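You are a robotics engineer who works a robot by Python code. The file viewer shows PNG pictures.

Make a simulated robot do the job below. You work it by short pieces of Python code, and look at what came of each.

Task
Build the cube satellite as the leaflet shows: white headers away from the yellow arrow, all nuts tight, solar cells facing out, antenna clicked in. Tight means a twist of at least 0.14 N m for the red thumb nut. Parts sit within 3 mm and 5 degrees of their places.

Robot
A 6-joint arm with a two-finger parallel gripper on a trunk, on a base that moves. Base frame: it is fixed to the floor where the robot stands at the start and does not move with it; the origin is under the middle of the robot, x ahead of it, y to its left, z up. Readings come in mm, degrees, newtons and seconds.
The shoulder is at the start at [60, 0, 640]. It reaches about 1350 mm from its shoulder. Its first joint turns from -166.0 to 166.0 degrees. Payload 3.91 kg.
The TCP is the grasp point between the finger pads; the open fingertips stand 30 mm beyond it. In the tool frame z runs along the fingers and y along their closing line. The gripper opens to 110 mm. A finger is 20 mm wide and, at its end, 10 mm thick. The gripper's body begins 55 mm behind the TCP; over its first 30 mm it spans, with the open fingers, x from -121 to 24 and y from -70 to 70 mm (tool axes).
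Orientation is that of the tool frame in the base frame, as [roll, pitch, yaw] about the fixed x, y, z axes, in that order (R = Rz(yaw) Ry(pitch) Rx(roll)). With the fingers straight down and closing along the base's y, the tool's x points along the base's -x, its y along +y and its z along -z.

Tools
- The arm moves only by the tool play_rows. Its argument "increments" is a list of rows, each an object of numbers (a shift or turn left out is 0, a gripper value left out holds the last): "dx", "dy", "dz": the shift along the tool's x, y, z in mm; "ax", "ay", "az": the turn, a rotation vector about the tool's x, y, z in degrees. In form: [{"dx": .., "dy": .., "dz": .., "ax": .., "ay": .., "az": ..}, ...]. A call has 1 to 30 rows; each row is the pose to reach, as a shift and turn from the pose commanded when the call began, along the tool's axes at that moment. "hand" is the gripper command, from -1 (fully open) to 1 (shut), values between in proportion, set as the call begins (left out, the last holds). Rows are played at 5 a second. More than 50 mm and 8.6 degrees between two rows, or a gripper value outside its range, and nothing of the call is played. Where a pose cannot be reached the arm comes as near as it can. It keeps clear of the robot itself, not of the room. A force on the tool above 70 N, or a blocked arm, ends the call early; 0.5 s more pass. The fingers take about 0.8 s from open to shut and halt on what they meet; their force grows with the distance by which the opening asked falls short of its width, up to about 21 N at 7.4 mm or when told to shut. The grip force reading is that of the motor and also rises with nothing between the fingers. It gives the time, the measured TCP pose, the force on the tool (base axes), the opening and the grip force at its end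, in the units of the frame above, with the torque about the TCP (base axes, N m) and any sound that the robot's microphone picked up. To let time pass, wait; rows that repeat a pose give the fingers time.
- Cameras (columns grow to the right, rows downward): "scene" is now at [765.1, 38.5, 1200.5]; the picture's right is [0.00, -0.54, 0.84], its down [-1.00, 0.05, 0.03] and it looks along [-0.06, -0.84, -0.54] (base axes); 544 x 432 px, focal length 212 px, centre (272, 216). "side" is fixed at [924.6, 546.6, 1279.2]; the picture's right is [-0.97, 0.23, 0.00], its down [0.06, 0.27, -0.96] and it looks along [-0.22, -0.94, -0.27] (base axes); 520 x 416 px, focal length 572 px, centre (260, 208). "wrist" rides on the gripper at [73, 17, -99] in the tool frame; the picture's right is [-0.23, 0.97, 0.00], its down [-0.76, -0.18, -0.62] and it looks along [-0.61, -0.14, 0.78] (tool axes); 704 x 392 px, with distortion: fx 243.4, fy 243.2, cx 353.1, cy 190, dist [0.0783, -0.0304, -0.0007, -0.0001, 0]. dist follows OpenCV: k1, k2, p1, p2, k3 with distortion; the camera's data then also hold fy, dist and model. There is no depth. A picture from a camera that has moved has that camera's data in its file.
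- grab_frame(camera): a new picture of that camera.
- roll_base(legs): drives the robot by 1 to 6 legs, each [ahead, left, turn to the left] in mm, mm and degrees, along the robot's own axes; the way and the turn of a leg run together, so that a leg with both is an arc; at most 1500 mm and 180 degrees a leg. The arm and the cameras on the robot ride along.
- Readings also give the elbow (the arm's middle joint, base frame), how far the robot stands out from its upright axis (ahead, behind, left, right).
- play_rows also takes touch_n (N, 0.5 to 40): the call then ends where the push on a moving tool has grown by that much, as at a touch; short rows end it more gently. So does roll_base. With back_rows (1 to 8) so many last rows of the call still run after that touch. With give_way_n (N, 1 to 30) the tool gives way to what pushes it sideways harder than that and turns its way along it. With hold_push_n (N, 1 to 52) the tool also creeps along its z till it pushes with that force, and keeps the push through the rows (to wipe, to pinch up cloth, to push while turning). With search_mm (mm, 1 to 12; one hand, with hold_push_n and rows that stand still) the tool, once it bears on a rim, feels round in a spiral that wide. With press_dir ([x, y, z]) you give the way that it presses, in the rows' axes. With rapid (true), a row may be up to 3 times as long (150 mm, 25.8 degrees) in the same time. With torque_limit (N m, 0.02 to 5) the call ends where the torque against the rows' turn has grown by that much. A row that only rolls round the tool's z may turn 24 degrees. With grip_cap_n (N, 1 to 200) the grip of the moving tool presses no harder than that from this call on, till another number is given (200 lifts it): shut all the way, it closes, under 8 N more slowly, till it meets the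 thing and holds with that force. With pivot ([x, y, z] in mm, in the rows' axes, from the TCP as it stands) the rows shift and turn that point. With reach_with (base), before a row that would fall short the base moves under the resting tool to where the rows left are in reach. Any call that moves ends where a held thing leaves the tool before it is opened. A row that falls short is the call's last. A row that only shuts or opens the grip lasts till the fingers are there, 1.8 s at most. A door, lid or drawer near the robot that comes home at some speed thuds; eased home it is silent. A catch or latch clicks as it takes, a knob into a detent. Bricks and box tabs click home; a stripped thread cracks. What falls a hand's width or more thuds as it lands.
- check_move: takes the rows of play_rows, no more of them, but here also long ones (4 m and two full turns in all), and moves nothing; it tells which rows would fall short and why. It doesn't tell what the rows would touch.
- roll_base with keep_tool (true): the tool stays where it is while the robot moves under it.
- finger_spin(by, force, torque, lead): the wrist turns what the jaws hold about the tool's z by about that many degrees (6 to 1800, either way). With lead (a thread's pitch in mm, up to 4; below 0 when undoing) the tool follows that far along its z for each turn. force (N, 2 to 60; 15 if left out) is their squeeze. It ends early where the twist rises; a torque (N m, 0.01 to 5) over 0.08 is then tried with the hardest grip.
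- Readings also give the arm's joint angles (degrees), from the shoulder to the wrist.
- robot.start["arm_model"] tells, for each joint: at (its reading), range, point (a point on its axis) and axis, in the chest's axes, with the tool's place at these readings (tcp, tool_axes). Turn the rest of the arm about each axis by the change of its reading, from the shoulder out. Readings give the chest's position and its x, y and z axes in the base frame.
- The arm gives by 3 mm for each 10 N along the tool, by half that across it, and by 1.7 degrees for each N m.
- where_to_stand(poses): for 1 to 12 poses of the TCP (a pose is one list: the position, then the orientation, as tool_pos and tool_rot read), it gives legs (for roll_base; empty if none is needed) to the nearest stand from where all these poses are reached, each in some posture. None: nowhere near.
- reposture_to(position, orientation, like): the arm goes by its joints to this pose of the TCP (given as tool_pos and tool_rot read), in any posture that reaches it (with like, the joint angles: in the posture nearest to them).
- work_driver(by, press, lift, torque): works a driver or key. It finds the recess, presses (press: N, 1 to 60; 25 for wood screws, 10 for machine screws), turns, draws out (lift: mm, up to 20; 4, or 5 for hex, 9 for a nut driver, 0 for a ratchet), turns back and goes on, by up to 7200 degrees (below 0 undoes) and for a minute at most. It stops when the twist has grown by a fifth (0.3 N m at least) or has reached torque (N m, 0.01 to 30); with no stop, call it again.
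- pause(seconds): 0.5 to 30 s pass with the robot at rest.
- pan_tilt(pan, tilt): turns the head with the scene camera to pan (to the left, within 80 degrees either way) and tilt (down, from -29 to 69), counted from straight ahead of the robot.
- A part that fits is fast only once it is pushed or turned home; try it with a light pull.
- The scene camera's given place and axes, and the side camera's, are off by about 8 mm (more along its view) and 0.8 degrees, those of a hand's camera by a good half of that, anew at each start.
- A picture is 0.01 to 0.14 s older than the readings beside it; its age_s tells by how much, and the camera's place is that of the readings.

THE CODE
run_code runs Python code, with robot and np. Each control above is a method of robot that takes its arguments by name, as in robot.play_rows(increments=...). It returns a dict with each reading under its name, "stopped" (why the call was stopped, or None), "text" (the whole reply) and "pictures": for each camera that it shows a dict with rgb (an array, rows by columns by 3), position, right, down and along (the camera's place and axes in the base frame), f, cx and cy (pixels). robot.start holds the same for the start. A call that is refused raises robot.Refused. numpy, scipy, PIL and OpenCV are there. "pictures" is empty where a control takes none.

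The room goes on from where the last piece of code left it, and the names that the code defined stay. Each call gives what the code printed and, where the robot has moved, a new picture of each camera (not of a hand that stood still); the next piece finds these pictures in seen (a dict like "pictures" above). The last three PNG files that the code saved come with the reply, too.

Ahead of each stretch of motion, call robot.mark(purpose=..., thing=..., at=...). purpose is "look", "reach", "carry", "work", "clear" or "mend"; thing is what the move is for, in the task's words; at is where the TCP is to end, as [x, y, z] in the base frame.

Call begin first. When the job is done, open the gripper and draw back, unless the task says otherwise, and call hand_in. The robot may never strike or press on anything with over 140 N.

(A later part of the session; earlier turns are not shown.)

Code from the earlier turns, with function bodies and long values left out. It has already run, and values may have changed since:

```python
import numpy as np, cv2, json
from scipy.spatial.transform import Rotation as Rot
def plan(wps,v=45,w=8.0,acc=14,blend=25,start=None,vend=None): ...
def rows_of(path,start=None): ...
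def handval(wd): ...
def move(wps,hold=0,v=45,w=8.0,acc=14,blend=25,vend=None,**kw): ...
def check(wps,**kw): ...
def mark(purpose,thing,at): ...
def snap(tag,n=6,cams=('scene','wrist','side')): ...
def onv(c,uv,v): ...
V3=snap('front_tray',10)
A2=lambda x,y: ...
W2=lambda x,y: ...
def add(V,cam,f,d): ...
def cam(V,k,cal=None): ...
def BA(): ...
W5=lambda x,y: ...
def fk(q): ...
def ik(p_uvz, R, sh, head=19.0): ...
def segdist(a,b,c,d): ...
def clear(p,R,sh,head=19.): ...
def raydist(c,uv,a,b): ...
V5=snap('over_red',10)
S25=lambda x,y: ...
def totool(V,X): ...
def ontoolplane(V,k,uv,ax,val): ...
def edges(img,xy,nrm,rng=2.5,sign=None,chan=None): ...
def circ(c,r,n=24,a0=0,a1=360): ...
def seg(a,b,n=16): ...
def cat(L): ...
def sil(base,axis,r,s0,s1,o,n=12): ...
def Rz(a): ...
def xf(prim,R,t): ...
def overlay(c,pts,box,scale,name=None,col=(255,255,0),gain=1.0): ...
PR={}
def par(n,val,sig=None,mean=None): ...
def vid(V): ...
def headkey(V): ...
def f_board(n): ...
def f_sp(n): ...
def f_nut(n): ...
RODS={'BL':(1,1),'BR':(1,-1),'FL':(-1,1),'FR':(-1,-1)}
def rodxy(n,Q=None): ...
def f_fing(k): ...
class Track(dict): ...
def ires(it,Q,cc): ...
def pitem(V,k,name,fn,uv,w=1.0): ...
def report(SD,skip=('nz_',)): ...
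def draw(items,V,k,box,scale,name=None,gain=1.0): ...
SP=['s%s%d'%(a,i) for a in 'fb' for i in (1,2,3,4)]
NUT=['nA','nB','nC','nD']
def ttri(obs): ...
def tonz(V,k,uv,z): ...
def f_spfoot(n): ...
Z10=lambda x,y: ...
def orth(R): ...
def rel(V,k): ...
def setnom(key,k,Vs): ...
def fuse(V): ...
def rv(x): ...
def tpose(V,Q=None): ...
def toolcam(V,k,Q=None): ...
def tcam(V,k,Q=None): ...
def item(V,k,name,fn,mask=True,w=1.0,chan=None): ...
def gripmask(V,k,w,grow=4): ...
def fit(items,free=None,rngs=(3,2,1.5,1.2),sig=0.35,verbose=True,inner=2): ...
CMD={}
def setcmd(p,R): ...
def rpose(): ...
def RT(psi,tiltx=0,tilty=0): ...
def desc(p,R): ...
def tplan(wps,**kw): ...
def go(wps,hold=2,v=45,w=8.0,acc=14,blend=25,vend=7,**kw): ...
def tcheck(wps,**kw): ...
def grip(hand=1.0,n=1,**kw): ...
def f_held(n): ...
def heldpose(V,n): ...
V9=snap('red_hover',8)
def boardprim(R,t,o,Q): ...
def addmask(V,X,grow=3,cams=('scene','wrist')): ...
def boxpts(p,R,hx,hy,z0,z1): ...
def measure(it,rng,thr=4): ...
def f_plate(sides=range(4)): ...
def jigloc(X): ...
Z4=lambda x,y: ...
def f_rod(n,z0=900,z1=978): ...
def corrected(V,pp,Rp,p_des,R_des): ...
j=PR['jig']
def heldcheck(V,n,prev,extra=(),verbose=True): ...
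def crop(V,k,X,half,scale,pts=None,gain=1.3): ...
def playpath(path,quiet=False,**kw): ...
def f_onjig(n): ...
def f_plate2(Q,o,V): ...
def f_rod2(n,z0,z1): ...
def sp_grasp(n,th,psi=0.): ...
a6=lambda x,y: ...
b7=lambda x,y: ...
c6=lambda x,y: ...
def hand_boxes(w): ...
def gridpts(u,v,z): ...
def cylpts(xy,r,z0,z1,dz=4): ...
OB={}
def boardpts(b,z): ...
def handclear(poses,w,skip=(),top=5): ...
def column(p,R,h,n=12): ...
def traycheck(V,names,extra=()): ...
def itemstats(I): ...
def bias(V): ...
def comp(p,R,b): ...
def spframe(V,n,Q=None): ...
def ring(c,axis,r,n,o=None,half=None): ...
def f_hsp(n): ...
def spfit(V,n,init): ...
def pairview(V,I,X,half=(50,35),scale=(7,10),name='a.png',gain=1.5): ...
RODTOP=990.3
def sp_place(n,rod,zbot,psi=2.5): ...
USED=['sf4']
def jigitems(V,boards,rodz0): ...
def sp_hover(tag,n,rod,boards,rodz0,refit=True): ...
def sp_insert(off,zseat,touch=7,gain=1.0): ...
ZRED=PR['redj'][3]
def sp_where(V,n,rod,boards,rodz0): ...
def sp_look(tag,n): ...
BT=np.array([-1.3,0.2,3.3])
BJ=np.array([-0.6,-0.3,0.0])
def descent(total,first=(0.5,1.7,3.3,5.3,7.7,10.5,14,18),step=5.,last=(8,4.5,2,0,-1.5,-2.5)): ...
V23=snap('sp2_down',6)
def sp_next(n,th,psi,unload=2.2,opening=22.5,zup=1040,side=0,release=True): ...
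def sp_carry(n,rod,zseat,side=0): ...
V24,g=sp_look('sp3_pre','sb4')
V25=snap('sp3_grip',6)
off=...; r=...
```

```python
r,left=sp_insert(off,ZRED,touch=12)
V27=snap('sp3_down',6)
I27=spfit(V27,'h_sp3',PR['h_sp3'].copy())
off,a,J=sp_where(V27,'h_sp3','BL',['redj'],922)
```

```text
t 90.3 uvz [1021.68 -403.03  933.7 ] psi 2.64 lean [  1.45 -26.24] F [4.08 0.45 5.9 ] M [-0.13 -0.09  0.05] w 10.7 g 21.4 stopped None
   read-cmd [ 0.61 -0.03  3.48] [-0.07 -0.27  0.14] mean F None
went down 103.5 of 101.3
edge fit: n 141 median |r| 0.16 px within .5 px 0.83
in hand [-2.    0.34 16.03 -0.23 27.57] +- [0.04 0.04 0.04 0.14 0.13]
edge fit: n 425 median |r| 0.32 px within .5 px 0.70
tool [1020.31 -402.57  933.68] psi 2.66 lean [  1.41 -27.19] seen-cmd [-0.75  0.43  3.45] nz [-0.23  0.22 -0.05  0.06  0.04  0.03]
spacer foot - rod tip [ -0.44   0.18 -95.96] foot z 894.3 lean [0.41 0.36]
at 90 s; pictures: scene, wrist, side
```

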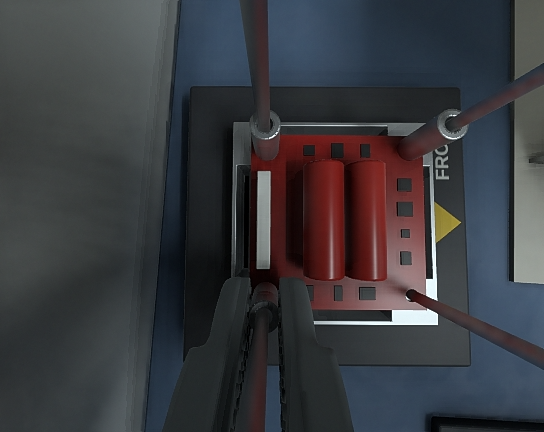

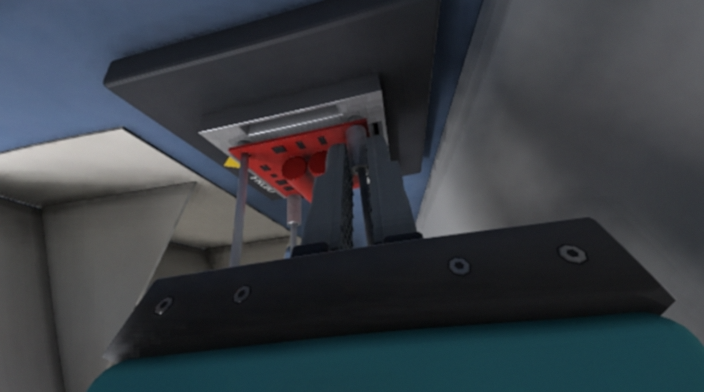

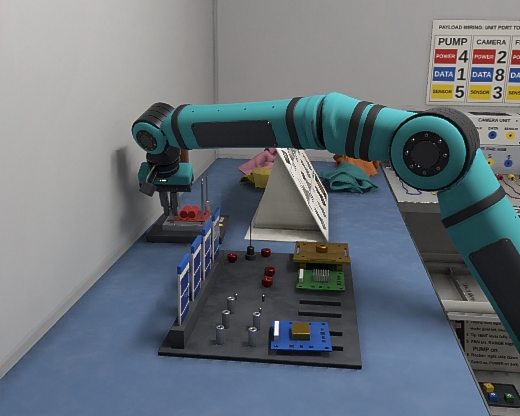

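```python
def sp_next(n,th,psi,unload=2.2,opening=20,zup=1040,side=0):
    pg,Rg=sp_grasp(n,th,psi); p0,R0=CMD['p'].copy()+[0,0,unload],CMD['R'].copy()
    mark('clear','spacer',[p0[0],p0[1],zup])
    playpath([(p0,R0)],hand=handval(opening),quiet=True)
    mark('reach','spacer',pg); pg=pg-BT
    wps=[([p0[0],p0[1],zup+8],R0),([p0[0]-45,p0[1]+85,1060],R0),([pg[0]+5+2*side,pg[1]-15,1045],Rg),(pg+[side,0,85],Rg),(pg+[0,0,22],Rg),(pg,Rg)]
    path=tplan(wps,v=42,blend=20,vend=5); print(len(path),handclear([(p+BT*(p[0]<900),R) for p,R in path],opening,skip=USED+[n]))
    return playpath(path+[path[-1]]*2)
BT=np.array([-0.8,-0.4,2.7])
r=sp_next('sb3',28,22,side=-12,opening=19.5)
V28,g=sp_look('sp4_pre','sb3')
```

```text
23 redj/tip 4.0, rodBL/finger 6.9, rodBL/tip 6.9, p2/head 10.5, p2/body 11.3
t 96.2 uvz [821.44 -19.   900.  ] psi 21.85 lean [  9.98 -24.69] F [-0.47 -0.16 -0.3 ] M [0.02 0.03 0.02] w 19.8 g 0.1 stopped None
   read-cmd [-1.15 -0.44  4.23] [ 0.31  0.03 -0.15] mean F [0.25 0.01 0.07]
edge fit: n 265 median |r| 0.29 px within .5 px 0.70
tool [820.77 -19.05 900.12] psi 21.89 lean [  9.96 -25.59] seen-cmd [-1.82 -0.49  4.35] nz [-0.11 -0.05  0.54 -0.04  0.15  0.02]
spacer top in tool [-2.07  1.01 18.58]
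at 96 s; pictures: scene, wrist, side
```

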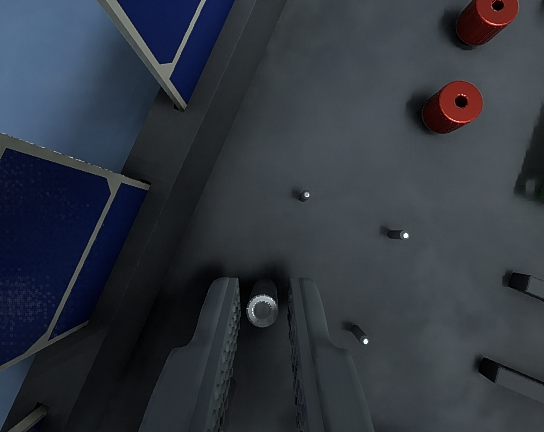

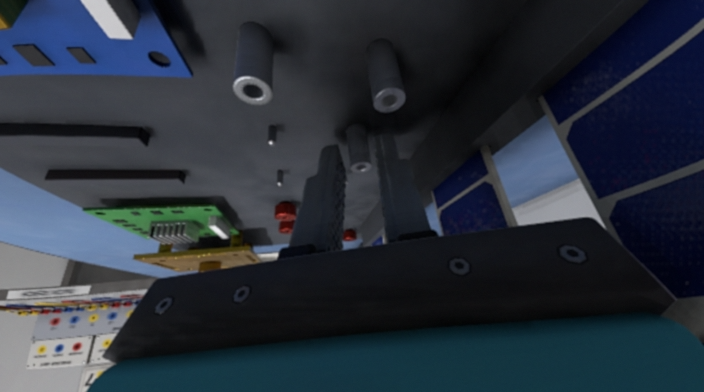

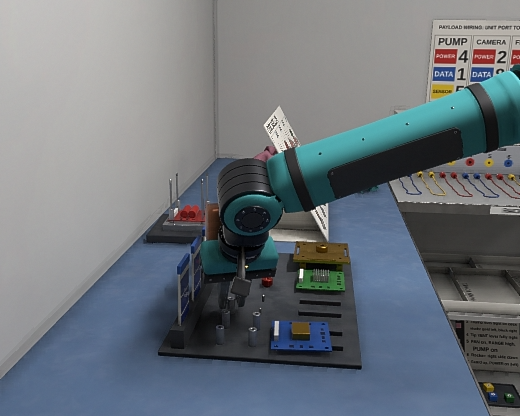

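```python
r=grip(1.0); USED.append('sb3')
V29=snap('sp4_grip',6)
I29=spfit(V29,'h_sp4',[g[0],0.3,g[2],0,27.6])
BJ=np.array([-0.6,0.0,2.0])
if 9.5<r['width']<12.5:
    r=sp_carry('h_sp4','FL',ZRED,side=-12)
    V30,off,a,I30=sp_hover('sp4_hover','h_sp4','FL',['redj'],922)
```

```text
t 96.8 uvz [821.47 -19.41 899.6 ] psi 21.95 lean [ 10.06 -24.76] F [0.57 0.2  0.4 ] M [ 0.02  0.01 -0.01] w 10.2 g 20.6 stopped None
   read-cmd [-1.11 -0.86  3.83] [ 0.22 -0.01 -0.05] mean F [-0.    0.34 -0.09]
edge fit: n 136 median |r| 0.26 px within .5 px 0.68
in hand [-2.55  0.67 18.09 -0.07 27.46] +- [0.04 0.04 0.04 0.17 0.16]
21 p2/head 10.6, p2/body 11.4, p1/body 13.4, rodFL/tip 13.7, p3/head 23.1
t 101.5 uvz [ 948.33 -405.65 1034.3 ] psi 2.51 lean [  0.99 -26.26] F [ 0.01 -0.95 -0.2 ] M [ 0.02 -0.02 -0.01] w 10.2 g 20.9 stopped None
   read-cmd [-1.12 -1.48  0.63] [0.15 0.18 0.01] mean F [-0.29  0.02  0.16]
edge fit: n 147 median |r| 0.23 px within .5 px 0.73
in hand [-2.71  0.41 18.32  0.37 27.41] +- [0.04 0.04 0.04 0.18 0.17]
edge fit: n 649 median |r| 0.27 px within .5 px 0.76
tool [ 947.81 -404.59 1034.42] psi 2.56 lean [  1.07 -27.26] seen-cmd [-1.65 -0.41  0.75] nz [-0.09  0.72  0.3   0.03 -0.07  0.  ]
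spacer foot - rod tip [-1.52 -0.58  3.08] lean [-0.45  0.1 ]
at 102 s; pictures: scene, wrist, side, a.png
```

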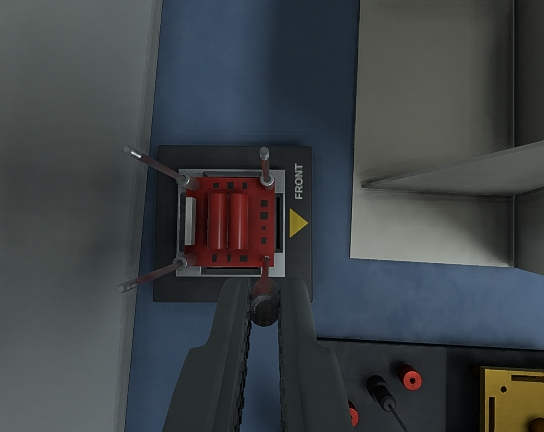

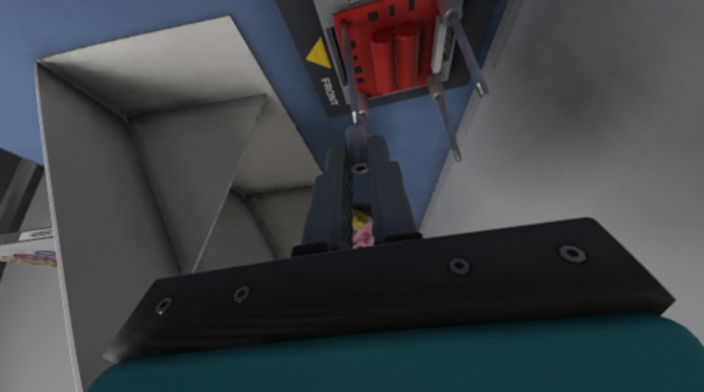

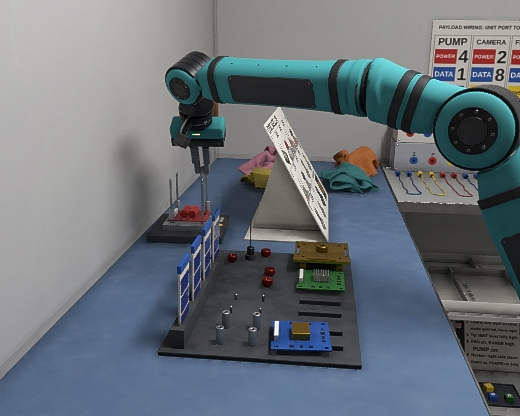

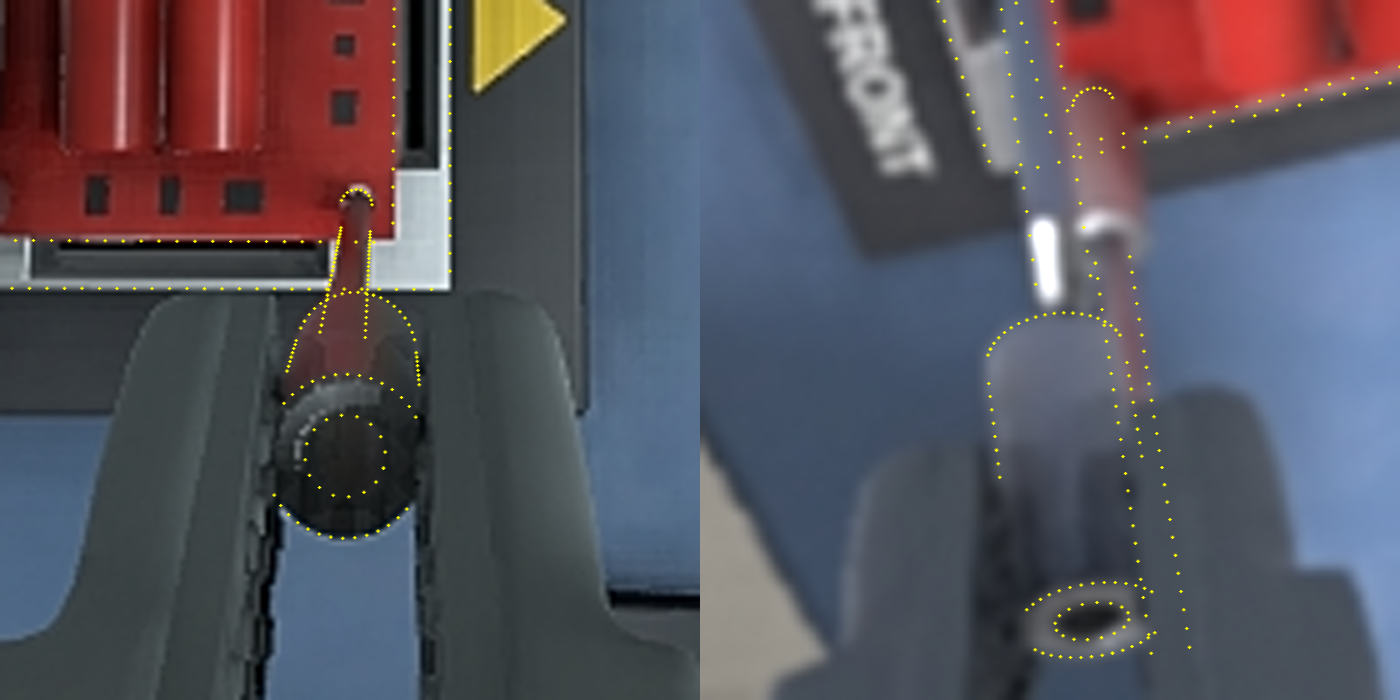

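```python
def sp_insert(off,zseat,touch=12,gain=1.0):
    p1=CMD['p']-gain*np.array([off[0],off[1],0]); R1=CMD['R'].copy(); total=RODTOP+off[2]-zseat; z0=rpose()[0][2]
    first=(0.5,1.7,3.3,5.3,7.7,10.5,14,18) if np.hypot(*off[:2])<1 or off[2]>4.5 else (0.1,0.7,1.7,3.2,5.2,7.7,10.5,14,18)
    r=playpath([(p1-[0,0,d],R1) for d in descent(total,first=first,last=(8,4.5,2,0,-1.2,-2))],touch_n=touch)
    print('went down %.1f of %.1f'%(z0-rpose()[0][2],total)); return r,total-(z0-rpose()[0][2])
r,left=sp_insert(off,ZRED)
V31=snap('sp4_down',6)
I31=spfit(V31,'h_sp4',PR['h_sp4'].copy())
off,a,J=sp_where(V31,'h_sp4','FL',['redj'],922)
```

```text
t 107.6 uvz [ 950.75 -403.45  937.2 ] psi 2.25 lean [  0.96 -26.35] F [-4.98 -1.19  5.3 ] M [-0.09  0.07 -0.09] w 10.2 g 20.9 stopped None
   read-cmd [-0.23  0.15  3.95] [ 0.06  0.09 -0.25] mean F None
went down 97.1 of 98.4
edge fit: n 142 median |r| 0.28 px within .5 px 0.70
in hand [-2.67  0.33 18.28  0.28 27.47] +- [0.04 0.04 0.04 0.15 0.16]
edge fit: n 392 median |r| 0.30 px within .5 px 0.66
tool [ 949.92 -403.57  935.88] psi 2.40 lean [  1.12 -27.28] seen-cmd [-1.06  0.03  2.63] nz [ 0.15  0.33  0.18  0.12 -0.05  0.08]
spacer foot - rod tip [  0.62   0.51 -95.43] foot z 894.9 lean [-0.23  0.16]
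at 108 s; pictures: scene, wrist, side
```

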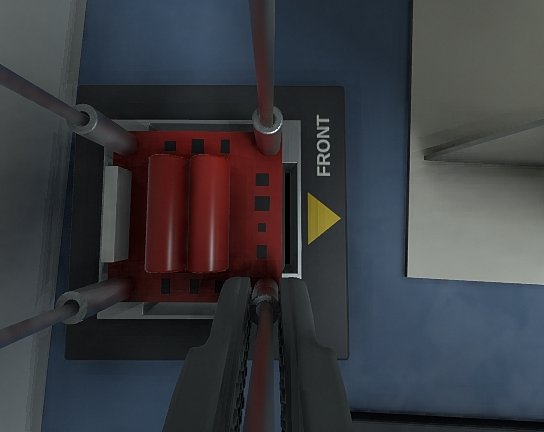

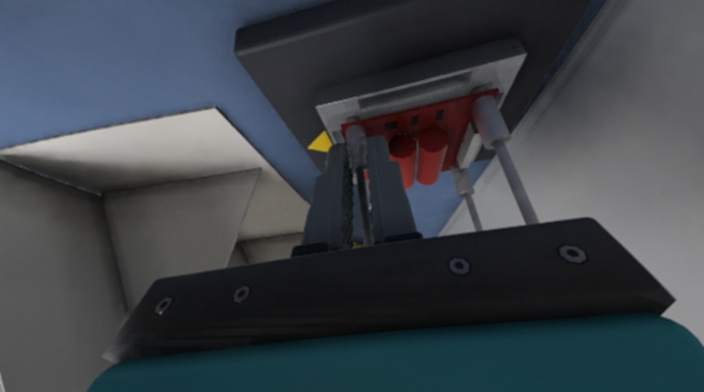

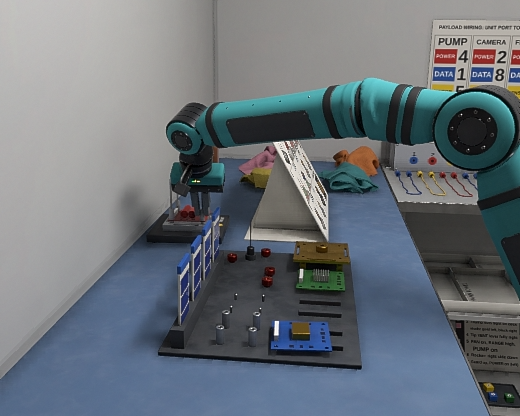

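```python
def release_up(thing,opening,unload,zup=1040):
    p0,R0=CMD['p'].copy()+unload,CMD['R'].copy()
    mark('clear',thing,[p0[0],p0[1],zup])
    playpath([(p0,R0)],hand=handval(opening),quiet=True)
    return go([([p0[0],p0[1],zup],R0)],v=35,hold=0,vend=14)
for s in USED: OB.pop(s,None)
release_up('spacer',19.5,np.array([-0.7,0,1.8]),1035)
b=PR['green']; pg=np.array([b[0],b[1],PR['bz'][0]+23.8]); Rg=RT(b[2])
mark('reach','green board',pg)
BT=np.array([-0.8,-0.3,3.5])
wps=[([900,-290,1050],RT(1.5,0,-18)),([pg[0]+20,pg[1]-5,1030],Rg),(pg-BT+[0,0,60],Rg),(pg-BT,Rg)]
path=tplan(wps,v=42,blend=28,vend=5); print(len(path),handclear(path,100,skip=['green'],top=6))
r=playpath(path+[path[-1]]*2,hand=handval(100))
V32=snap('green_pre',6)
I32=traycheck(V32,['green','blue']+NUT+[s for s in SP if s not in USED]); p,R=tpose(V32); print('board in tool',R.T@(np.array([b[0],b[1],PR['bz'][0]])-p))
```

```text
t 110.0 uvz [ 950.48 -405.13 1036.2 ] psi 2.35 lean [  0.98 -25.81] F [ 0.09  0.66 -0.5 ] M [-0.04  0.02 -0.03] w 19.3 g 0.0 stopped None
   read-cmd [ 0.2  -1.53  1.2 ] [ 0.65  0.12 -0.15] mean F None
18 rodBL/tip 22.2, nD/finger 24.2, nD/tip 27.6, nC/finger 28.8, p4/tip 31.2, nC/tip 31.8
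t 114.1 uvz [ 681.96 -161.9   892.5 ] psi -0.60 lean [0.1 0.2] F [-0.83  0.56  0.2 ] M [0.03 0.02 0.02] w 99.4 g 0.1 stopped None
   read-cmd [ 1.61 -0.33  2.81] [ 0.2  -0.1  -0.04] mean F [ 0.31 -0.    0.09]
edge fit: n 249 median |r| 0.20 px within .5 px 0.80
tool [ 680.27 -162.11  892.1 ] psi -0.51 lean [0.   0.08] seen-cmd [-0.08 -0.54  2.41] nz [-0.55 -0.15 -0.18 -0.03  0.09  0.09]
board in tool [ 0.2  -0.73 22.71]
at 114 s; pictures: scene, wrist, side
```

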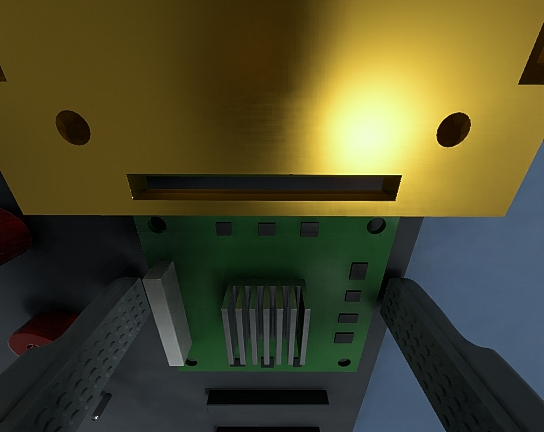

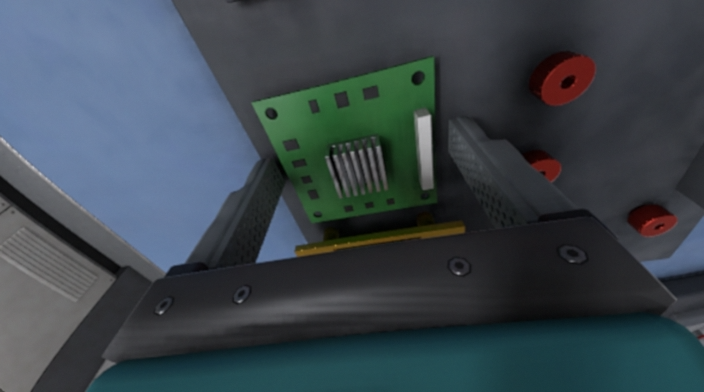

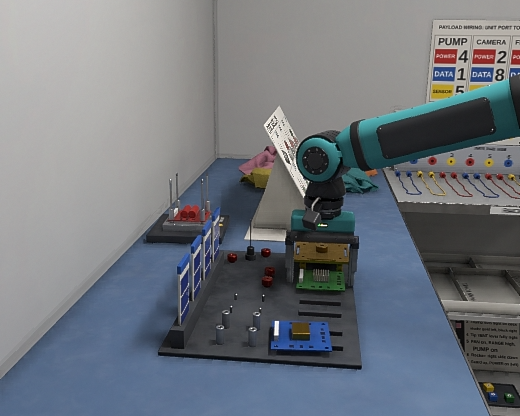

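```python
r=grip(1.0)
V33=snap('green_grip',6)
def topprim(R,t,o,Q,boss=True):
    hs,hr,g0,g1,gl,br,bh,bi=Q['td']; ho=Q['bd'][1]; ol=R.T@(o-t); L=[]
    for i in range(4):
        Rk=Rz(90*i); ok=Rk.T@ol
        if ok[0]<57+5: L.append(xf(seg([hs,-53,0],[hs,53,0],30),Rk,0))
        L.append(xf(seg([g0 if ok[0]<47 else g1,-26,0],[g0 if ok[0]<47 else g1,26,0],16),Rk,0))
        if abs(ok[0]-47)>15: L.append(xf(seg([g1 if ok[0]<47 else g0,-26,0],[g1 if ok[0]<47 else g0,26,0],8),Rk,0))
        for s in (1,-1): L.append(xf(seg([45.5,s*gl,0],[49,s*gl,0],3),Rk,0))
        L.append(circ(Rk@np.array([ho,ho,0]),hr,12))
    if boss:
        a=np.degrees(np.arctan2(ol[1],ol[0])); L+=[circ([0,0,bh],br,20,a+90,a+270),circ([0,0,bh],bi,12),circ([0,0,0],br,14,a-70,a+70)]
    return xf(cat(L),R,t)
def f_top(n): return lambda Q,o,V:topprim(Rz(Q[n][2])@rv([Q[n][4],Q[n][5],0]),np.array([Q[n][0],Q[n][1],Q[n][3]]),o,Q)
for z in (886,888,890):
    print(z,[tonz(V3,'scene',A2(*q),z)[:2] for q in [(525,999),(670,984),(551,1215),(736,1179)]],[tonz(V32,'scene',q,z)[:2] for q in [(73,128),(453,129),(22,215),(505,216),(127,174),(402,175),(133,200),(398,201)]])
```

```text
t 115.1 uvz [ 682.22 -162.02  892.3 ] psi -0.60 lean [-0.2  0.1] F [-0.45  0.69  1.1 ] M [ 0.02 -0.07  0.02] w 85.0 g 20.7 stopped None
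   read-cmd [ 1.86 -0.45  2.61] [ 0.1   0.2  -0.04] mean F [0.27 0.06 0.88]
886 [array([ 715.71, -228.59]), array([ 714.7 , -300.63]), array([ 643.24, -227.66]), array([ 642.86, -300.  ])] [array([ 716.37, -228.06]), array([ 641.41, -227.54]), array([ 735.56, -209.43]), array([ 622.44, -208.47]), array([ 708.41, -218.91]), array([ 649.23, -218.37]), array([ 708.76, -212.98]), array([ 648.64, -212.39])]
888 [array([ 714.85, -228.26]), array([ 713.84, -299.75]), array([ 642.93, -227.34]), array([ 642.55, -299.13])] [array([ 714.64, -228.13]), array([ 643.  , -227.63]), array([ 732.99, -210.32]), array([ 624.87, -209.4 ]), array([ 707.04, -219.38]), array([ 650.47, -218.87]), array([ 707.38, -213.71]), array([ 649.91, -213.14])]
890 [array([ 713.99, -227.93]), array([ 712.99, -298.87]), array([ 642.62, -227.02]), array([ 642.25, -298.25])] [array([ 712.92, -228.19]), array([ 644.6 , -227.71]), array([ 730.42, -211.2 ]), array([ 627.3 , -210.33]), array([ 705.67, -219.85]), array([ 651.72, -219.36]), array([ 706.  , -214.44]), array([ 651.18, -213.9 ])]
at 115 s; pictures: scene, wrist, side
```

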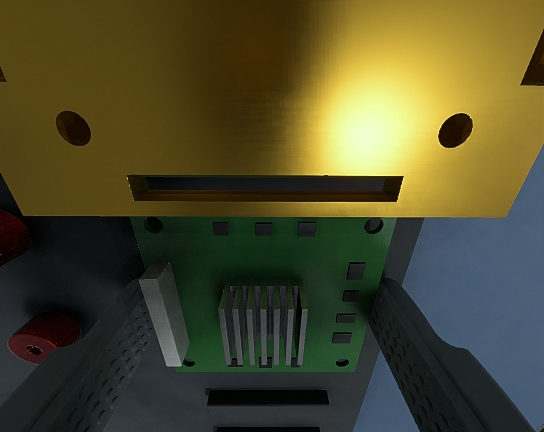

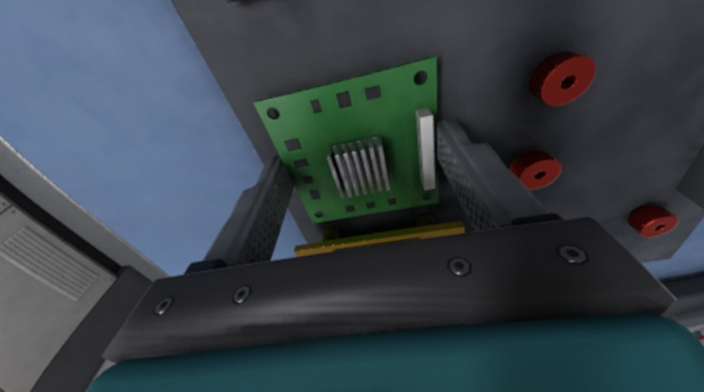

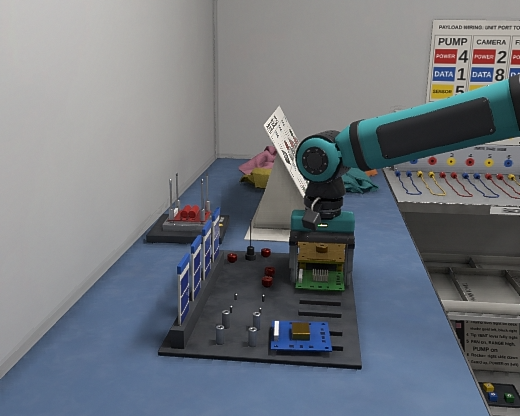

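```python
par('td',[54,3,44.5,50.2,28.4,12,8.5,3.5]); par('top',[678.8,-263.6,-0.5,888,0,0],[5,5,5,5,.2,.2])
IT=[item(V,k,'top',f_top('top')) for V,k in [(V3,'scene'),(V32,'scene'),(V5,'wrist'),(V9,'scene')]]
report(fit(IT,free=['top','td'],rngs=(4,3,2,1.5)))
draw(IT,V3,'scene',(370,100,544,250),7,'b.png',1.3)
par('h_g',[0.2,0.2,22.7,0,0,0]); I33=[item(V33,k,'held',f_held('h_g')) for k in ['scene','wrist']]
fit(I33,free=['h_g'],rngs=(4,3,2,1.5)); print(PR['h_g'])
def board_pose(n,ztop):
    h=PR[n]; j=PR['jig']; Rb=rv([0,0,h[5]])@np.array([[0,1,0],[1,0,0],[0,0,-1.]]); R=Rz(j[2])@Rb.T
    return np.array([j[0],j[1],ztop])-R@h[:3],R
BJ=np.array([-1.2,-0.2,0.5])
ph,Rh=board_pose('h_g',RODTOP+4.5+2.4); ph=ph-BJ
mark('carry','green board',board_pose('h_g',923)[0])
p0,R0=CMD['p'].copy(),CMD['R'].copy()
wps=[(p0+[0,5,12],R0),(p0+[0,7,45],R0),([p0[0]+25,p0[1]+5,1040],R0),([915,-255,1052],RT(1.5)),(ph+[0,0,32],Rh),(ph,Rh)]
path=tplan(wps,v=38,blend=16,acc=9,vend=5); print(len(path),handclear(path,86,skip=['green']))
r=playpath(path+[path[-1]]*2)
V34=snap('green_hover',8)
def board_hover(V,n,prev,rodz0):
    par(n,PR[prev]); I=[item(V,k,'held',f_held(n)) for k in ['scene','wrist']]
    fit(I,free=[n],rngs=(4,3,2,1.5),verbose=False)
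    addmask(V,boxpts(*heldpose(V,n),43,43,-3,0)); pz=heldpose(V,n)[0][2]
    J=[item(V,k,'plate',f_plate2) for k in ['scene','wrist']]+[item(V,k,'rod'+m,f_rod2(m,rodz0,min(pz-5,987))) for m in RODS for k in ['scene','wrist'] if pz>rodz0+15]+[item(V,k,b,f_onjig(b)) for k in ['scene','wrist'] for b in JB]
    fit(J,free=['nz_'+vid(V)],rngs=(5,3,2,1.5))
    pb,Rb=heldpose(V,n); j=PR['jig']
    print('in hand',PR[n],'nz',PR['nz_'+vid(V)]); print('tool',desc(*tpose(V)),'seen-cmd',tpose(V)[0]-CMD['p']); print('board-jig',pb-[j[0],j[1],0],Rot.from_matrix(Rz(-j[2])@Rb).as_euler('xyz',degrees=True))
    return pb,Rb,I+J
JB=['redj']
pb,Rb,I34=board_hover(V34,'h_g2','h_g',922)
draw(I34,V34,'scene',(100,100,440,400),4,'a.png',1.5)
```

```text
edge fit: n 775 median |r| 0.22 px within .5 px 0.84
  td [53.82, 3.04, 44.48, 50.17, 28.38, 11.93, 8.77, 4.21] +- [0.02, 0.01, 0.02, 0.04, 0.03, 0.07, 0.11, 0.13]
  top [678.6, -263.67, -0.55, 887.95, 0.04, 0.19] +- [0.02, 0.01, 0.02, 0.03, 0.04, 0.03]
edge fit: n 171 median |r| 0.13 px within .5 px 0.92
[-0.03  0.25 22.6   0.02  0.03  0.07]
23 rodFL/tip 23.8, rodBL/tip 24.3, rodFR/tip 24.7, rodBR/tip 25.1, rodFL/finger 31.6
t 120.2 uvz [ 986.8  -448.57 1020.7 ] psi 2.40 lean [0.09 0.2 ] F [ 0.66  0.23 -1.7 ] M [-0.01  0.02 -0.03] w 85.0 g 20.7 stopped None
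   read-cmd [-1.55  0.3   1.4 ] [ 0.2  -0.09 -0.12] mean F [ 0.3  -0.04 -0.73]
edge fit: n 251 median |r| 0.21 px within .5 px 0.77
in hand [ 0.05  0.29 22.71  0.07  0.08  0.04] nz [ 0.42 -0.32 -0.74  0.02 -0.03  0.01]
tool [ 987.5  -449.36 1019.23] psi 2.41 lean [0.15 0.29] seen-cmd [-0.85 -0.49 -0.06]
board-jig [  0.45  -0.08 996.52] [ 0.36 -0.1  -0.07]
at 120 s; pictures: scene, wrist, side, b.png, a.png
```

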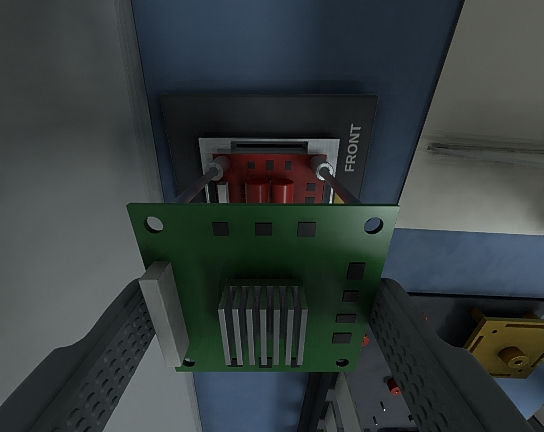

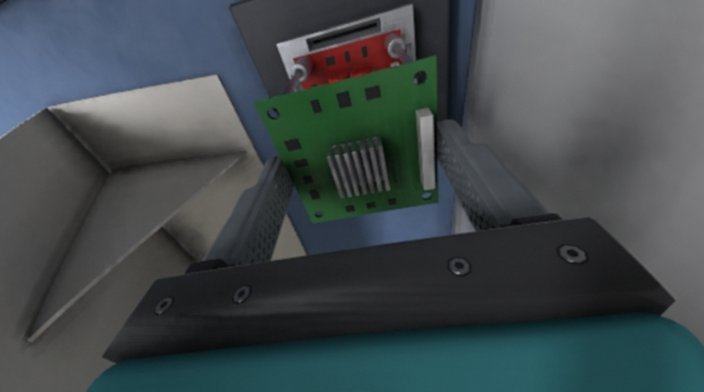

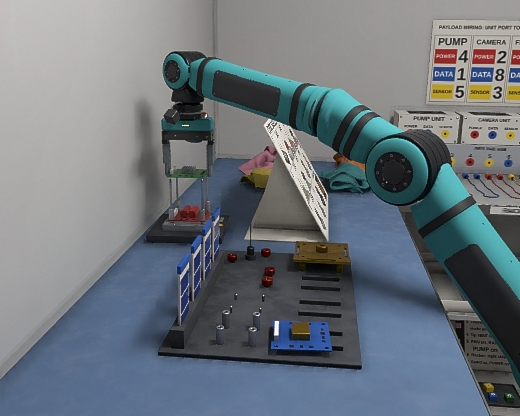

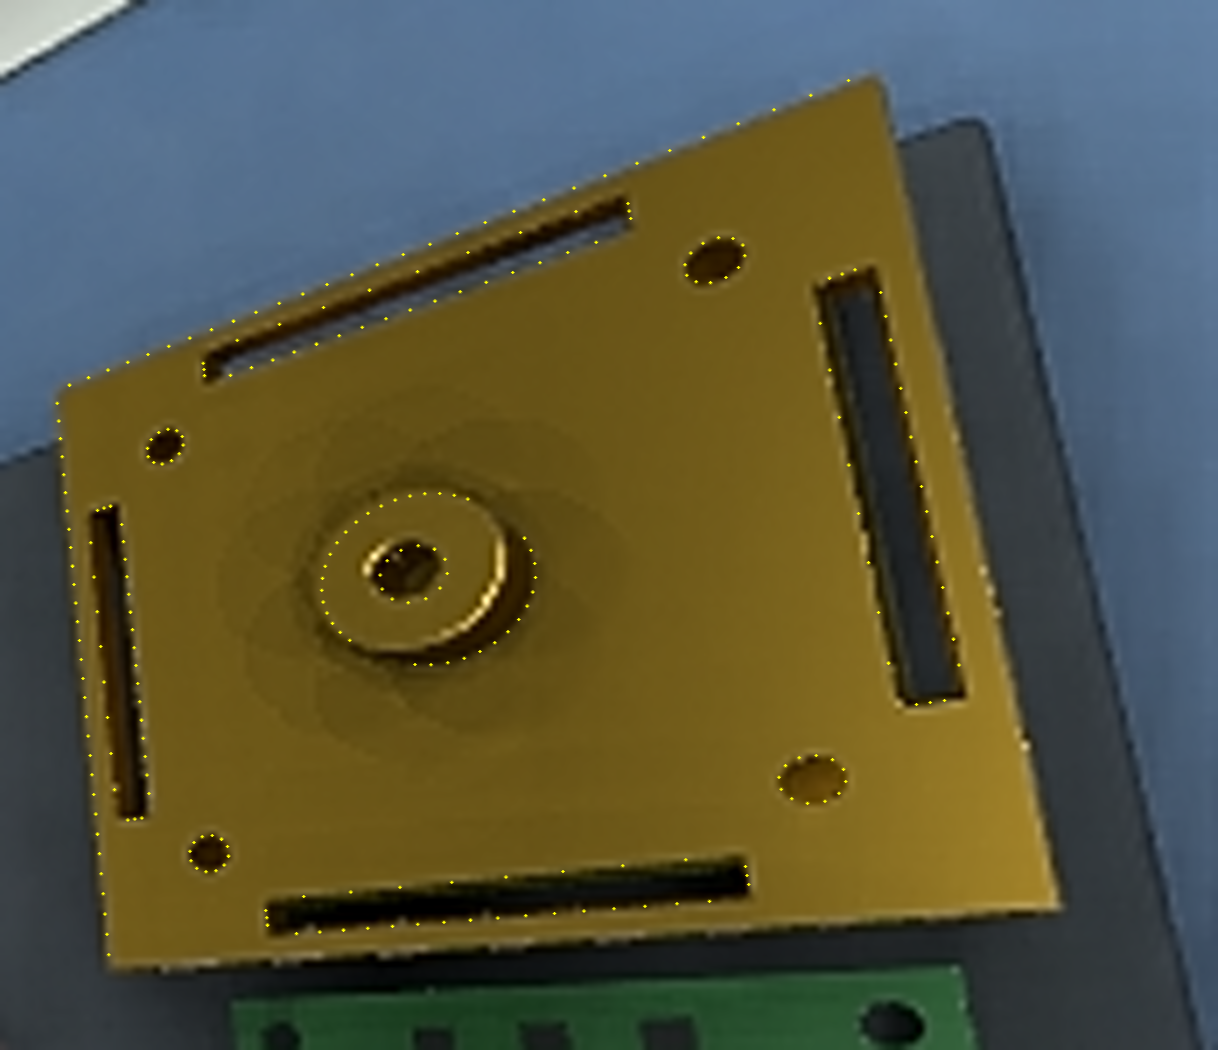

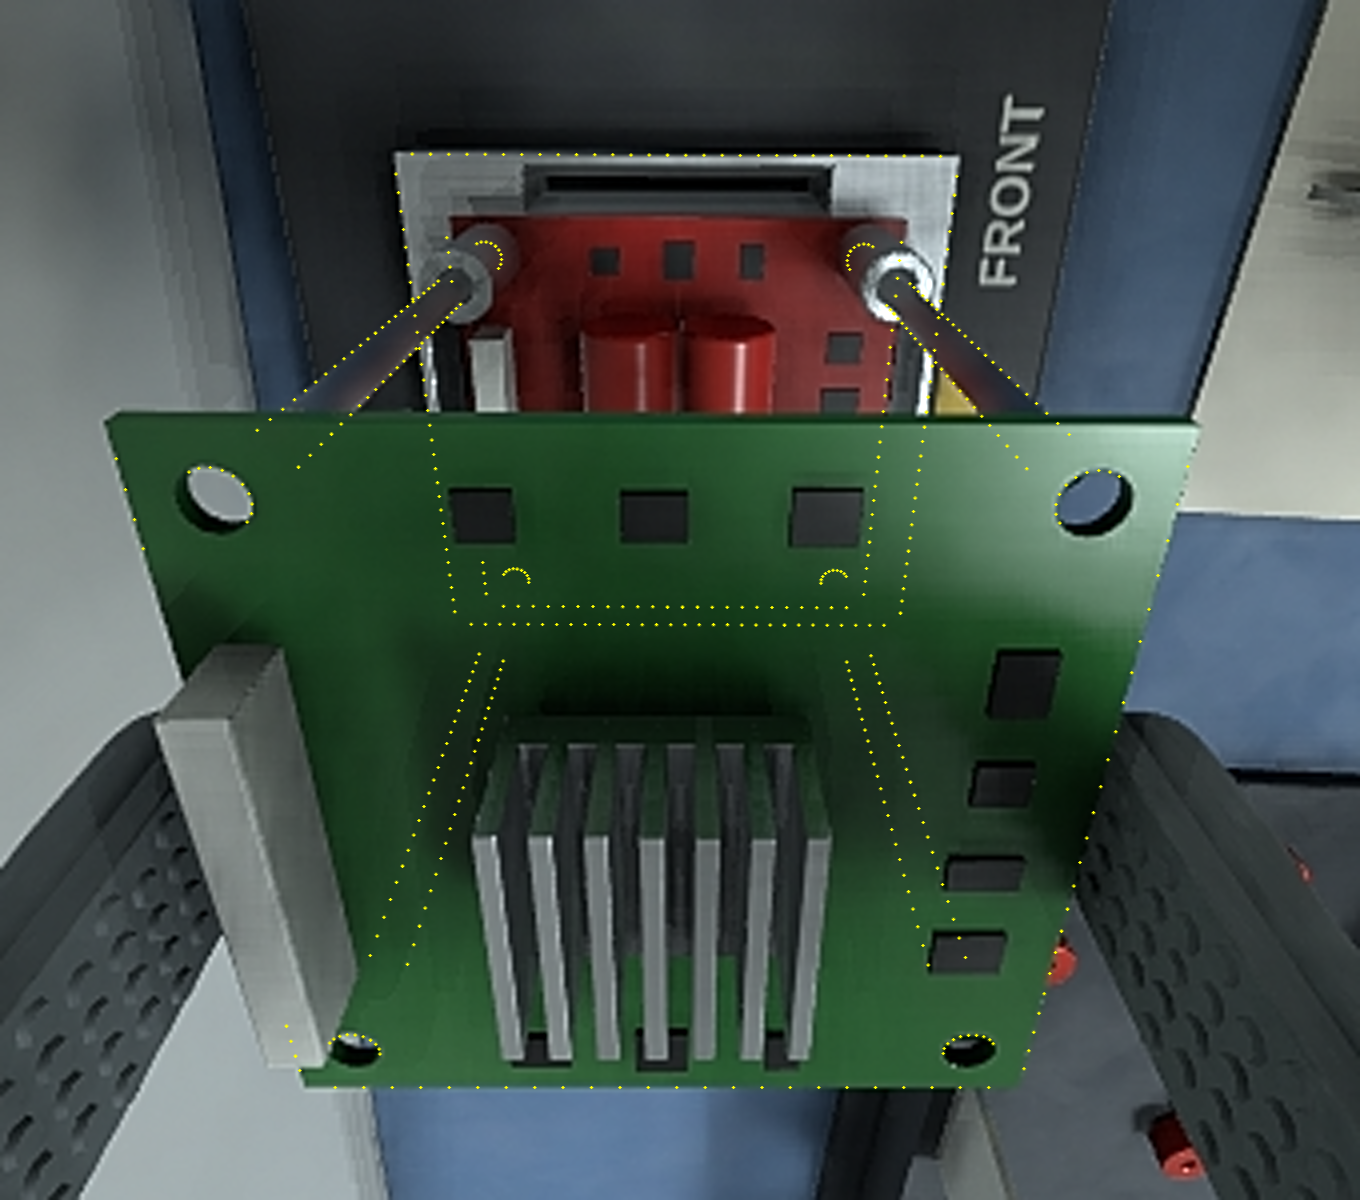

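```python
def board_insert(pb,zseat,touch=12):
    j=PR['jig']; off=pb[:2]-j[:2]; p1=CMD['p']-[off[0],off[1],0]; R1=CMD['R'].copy(); total=pb[2]-zseat; z0=rpose()[0][2]
    first=(0.5,1.7,3.3,5.3,7.7,10.5,14,18) if np.hypot(*off)<1 else (0.1,0.7,1.7,3.2,5.2,7.7,10.5,14,18)
    r=playpath([(p1-[0,0,d],R1) for d in descent(total,first=first,last=(8,4.5,2,0,-1.2,-2))],touch_n=touch)
    print('went down %.1f of %.1f'%(z0-rpose()[0][2],total)); return r
r=board_insert(pb,923.0)
V35=snap('green_down',6)
pb,Rb,I35=board_hover(V35,'h_g3','h_g2',925)
```

```text
t 125.0 uvz [ 987.6  -449.35  946.9 ] psi 2.50 lean [-0. -0.] F [ 0.64 -0.63  3.4 ] M [-0.06  0.12  0.03] w 85.0 g 20.3 stopped None
   read-cmd [-0.31 -0.57  3.13] [-0.    0.   -0.02] mean F None
went down 73.8 of 73.5
edge fit: n 92 median |r| 0.11 px within .5 px 0.96
in hand [ 0.06  0.27 22.71  0.06  0.07 -0.01] nz [-0.29  0.82 -0.56  0.01 -0.    0.  ]
tool [ 986.86 -448.5   945.96] psi 2.50 lean [0.02 0.08] seen-cmd [-1.04  0.28  2.19]
board-jig [ -0.27   0.7  923.25] [0.15 0.04 0.06]
at 125 s; pictures: scene, wrist, side
```

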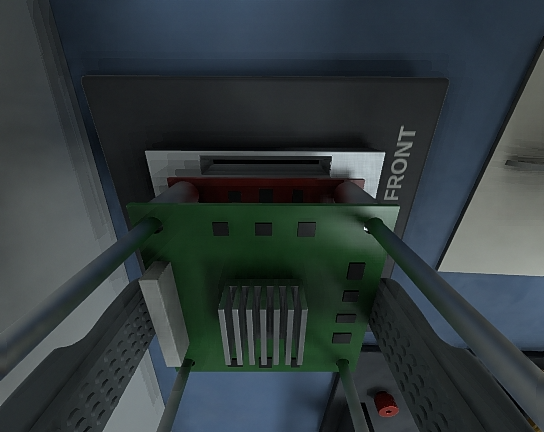

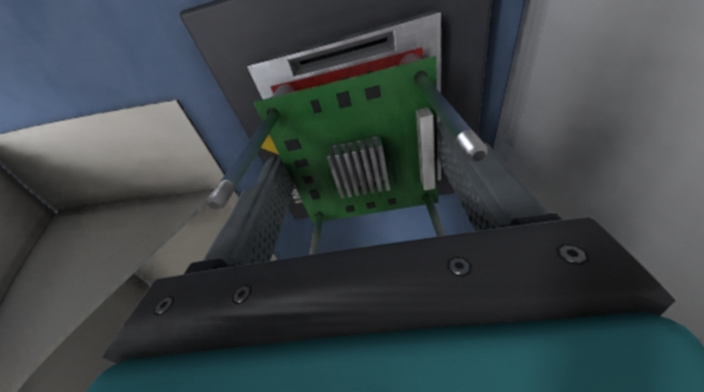

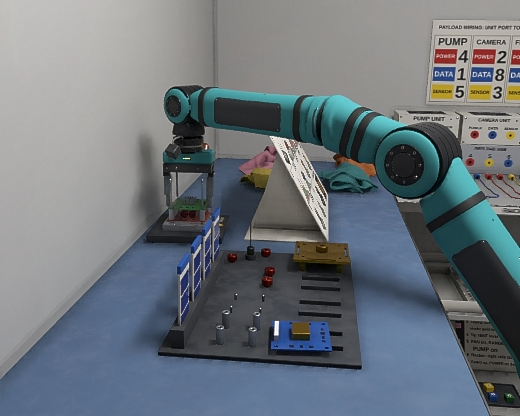

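```python
def board_release(n,pb,Rb,thing,tag,zup=1040):
    p0,R0=CMD['p'].copy()+[0,0,1.5],CMD['R'].copy()
    mark('clear',thing,[p0[0],p0[1],zup])
    playpath([(p0,R0)],hand=handval(96),quiet=True)
    V=snap(tag,6); j=PR['jig']; par(n,[pb[0],pb[1],j[2],pb[2],0,0]); addmask(V,boxpts(pb,Rb,43,43,-3,0))
    I=[item(V,k,'held',f_onjig(n)) for k in ['scene','wrist']]+[item(V,k,'plate',f_plate2) for k in ['scene','wrist']]
    I+=[item(V,k,'held_rod',f_rod2(m,pb[2]+5,min(987,pb[2]+(60 if (k=='wrist')==(m[1]=='L') else 28))),mask=False) for k in ['scene','wrist'] for m in RODS]
    fit(I,free=[n,'nz_'+tag],rngs=(4,3,2,1.5)); print(n,PR[n]-[j[0],j[1],j[2],0,0,0])
    go([([p0[0],p0[1],zup],R0)],v=35,hold=0,vend=14)
board_release('greenj',pb,Rb,'green board','green_rel',1035)
OB.pop('green'); TRAYB=['blue']; JB=['greenj']; ZG=PR['greenj'][3]
OB['greenj']=np.vstack([boardpts(PR['greenj'],ZG),gridpts(np.linspace(-15,15,7),np.linspace(-15,15,7),[ZG+18])@Rz(2.5).T+[j[0],j[1],0]])
BT=np.array([-1.0,-0.2,3.3])
pg,Rg=sp_grasp('sf2',20); mark('reach','spacer',pg); pg=pg-BT
wps=[([930,-320,1050],RT(1.5,0,-6)),([pg[0]+15,pg[1]-25,1035],Rg),(pg+[0,0,70],Rg),(pg,Rg)]
path=tplan(wps,v=42,blend=28,vend=5); print(len(path),handclear([(p+BT*(p[0]<900),R) for p,R in path],20,skip=['sf2']))
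r=playpath(path+[path[-1]]*2,hand=handval(20))
V36,g=sp_look('sp5_pre','sf2')
```

```text
edge fit: n 584 median |r| 0.19 px within .5 px 0.83
greenj [ -0.23   0.56  -0.   923.21   0.11   0.08]
t 127.2 uvz [ 988.4  -449.82 1034.5 ] psi 2.40 lean [-0.1 -0. ] F [-0.51 -0.07  0.5 ] M [-0.03  0.01 -0.04] w 96.2 g 0.0 stopped None
   read-cmd [ 0.49 -1.03 -0.5 ] [-0.    0.1  -0.12] mean F None
21 blue/tip 4.3, blue/finger 8.8, rodFL/tip 18.2, sb2/finger 19.2, sb2/tip 22.0
t 131.9 uvz [779.21  30.55 899.9 ] psi -0.23 lean [ -0.17 -19.41] F [ 0.19 -0.25 -0.3 ] M [-0.02  0.   -0.01] w 19.6 g 0.0 stopped None
   read-cmd [0.21 0.46 3.44] [ 0.2   0.09 -0.23] mean F [ 0.41  0.03 -0.16]
edge fit: n 263 median |r| 0.42 px within .5 px 0.59
tool [778.99  30.06 899.29] psi -0.19 lean [  0.07 -19.85] seen-cmd [-0.01 -0.03  2.84] nz [-0.02 -0.46 -0.01 -0.02 -0.13 -0.02]
spacer top in tool [-2.87 -1.   16.61]
at 132 s; pictures: scene, wrist, side
```

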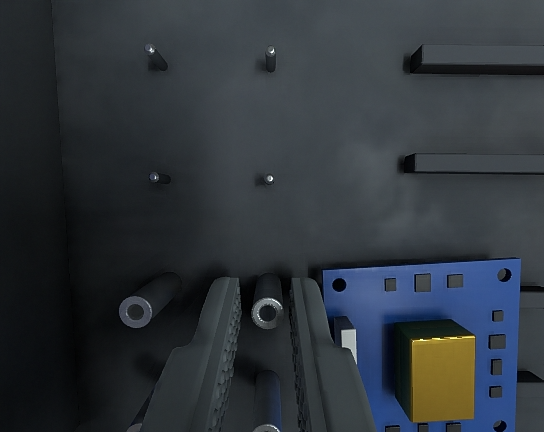

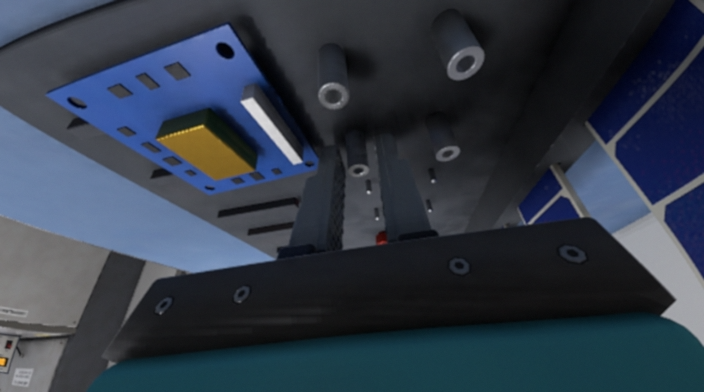

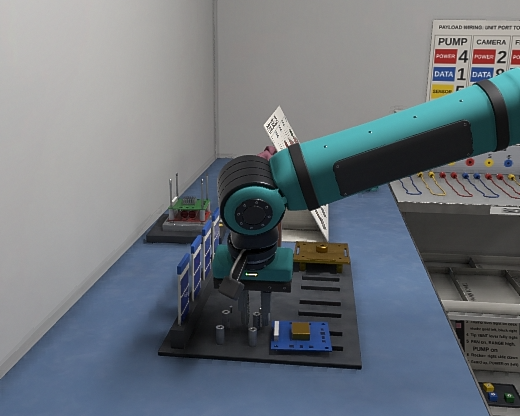

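```python
r=grip(1.0); USED.append('sf2')
V37=snap('sp5_grip',6)
I37=spfit(V37,'h_sp5',[g[0],0.3,g[2],0,20])
BJ=np.array([-0.5,-0.3,0.0])
if 9.5<r['width']<12.5:
    r=sp_carry('h_sp5','BR',ZG)
    V38,off,a,I38=sp_hover('sp5_hover','h_sp5','BR',JB,926)
```

```text
t 132.5 uvz [779.02  30.48 900.  ] psi -0.23 lean [ -0.17 -19.41] F [-0.62 -0.95  0.7 ] M [-0.01  0.02 -0.01] w 10.9 g 20.9 stopped None
   read-cmd [0.02 0.4  3.54] [ 0.2   0.09 -0.23] mean F [-0.06 -0.06  0.24]
edge fit: n 140 median |r| 0.32 px within .5 px 0.66
in hand [-2.75  0.42 16.78  0.83 19.47] +- [0.04 0.04 0.04 0.16 0.17]
24 blue/tip 10.7, rodBR/tip 16.0, blue/finger 17.6, sb2/tip 26.0, sb2/finger 26.7
t 137.8 uvz [1023.66 -475.43 1037.  ] psi 2.23 lean [  0.82 -18.73] F [-0.12 -0.57  0.4 ] M [ 0.01  0.01 -0.01] w 10.8 g 21.2 stopped None
   read-cmd [-0.89 -0.45  1.29] [ 0.37 -0.08 -0.27] mean F [-0.05  0.21  0.14]
edge fit: n 155 median |r| 0.21 px within .5 px 0.80
in hand [-2.83  0.41 16.74  0.53 19.53] +- [0.04 0.04 0.03 0.14 0.15]
edge fit: n 523 median |r| 0.23 px within .5 px 0.84
tool [1024.26 -475.27 1035.51] psi 2.23 lean [  0.84 -19.08] seen-cmd [-0.29 -0.28 -0.2 ] nz [ 0.37  0.24 -0.69  0.02  0.02  0.02]
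spacer foot - rod tip [0.01 0.24 4.32] lean [-0.4   0.42]
at 138 s; pictures: scene, wrist, side, a.png
```

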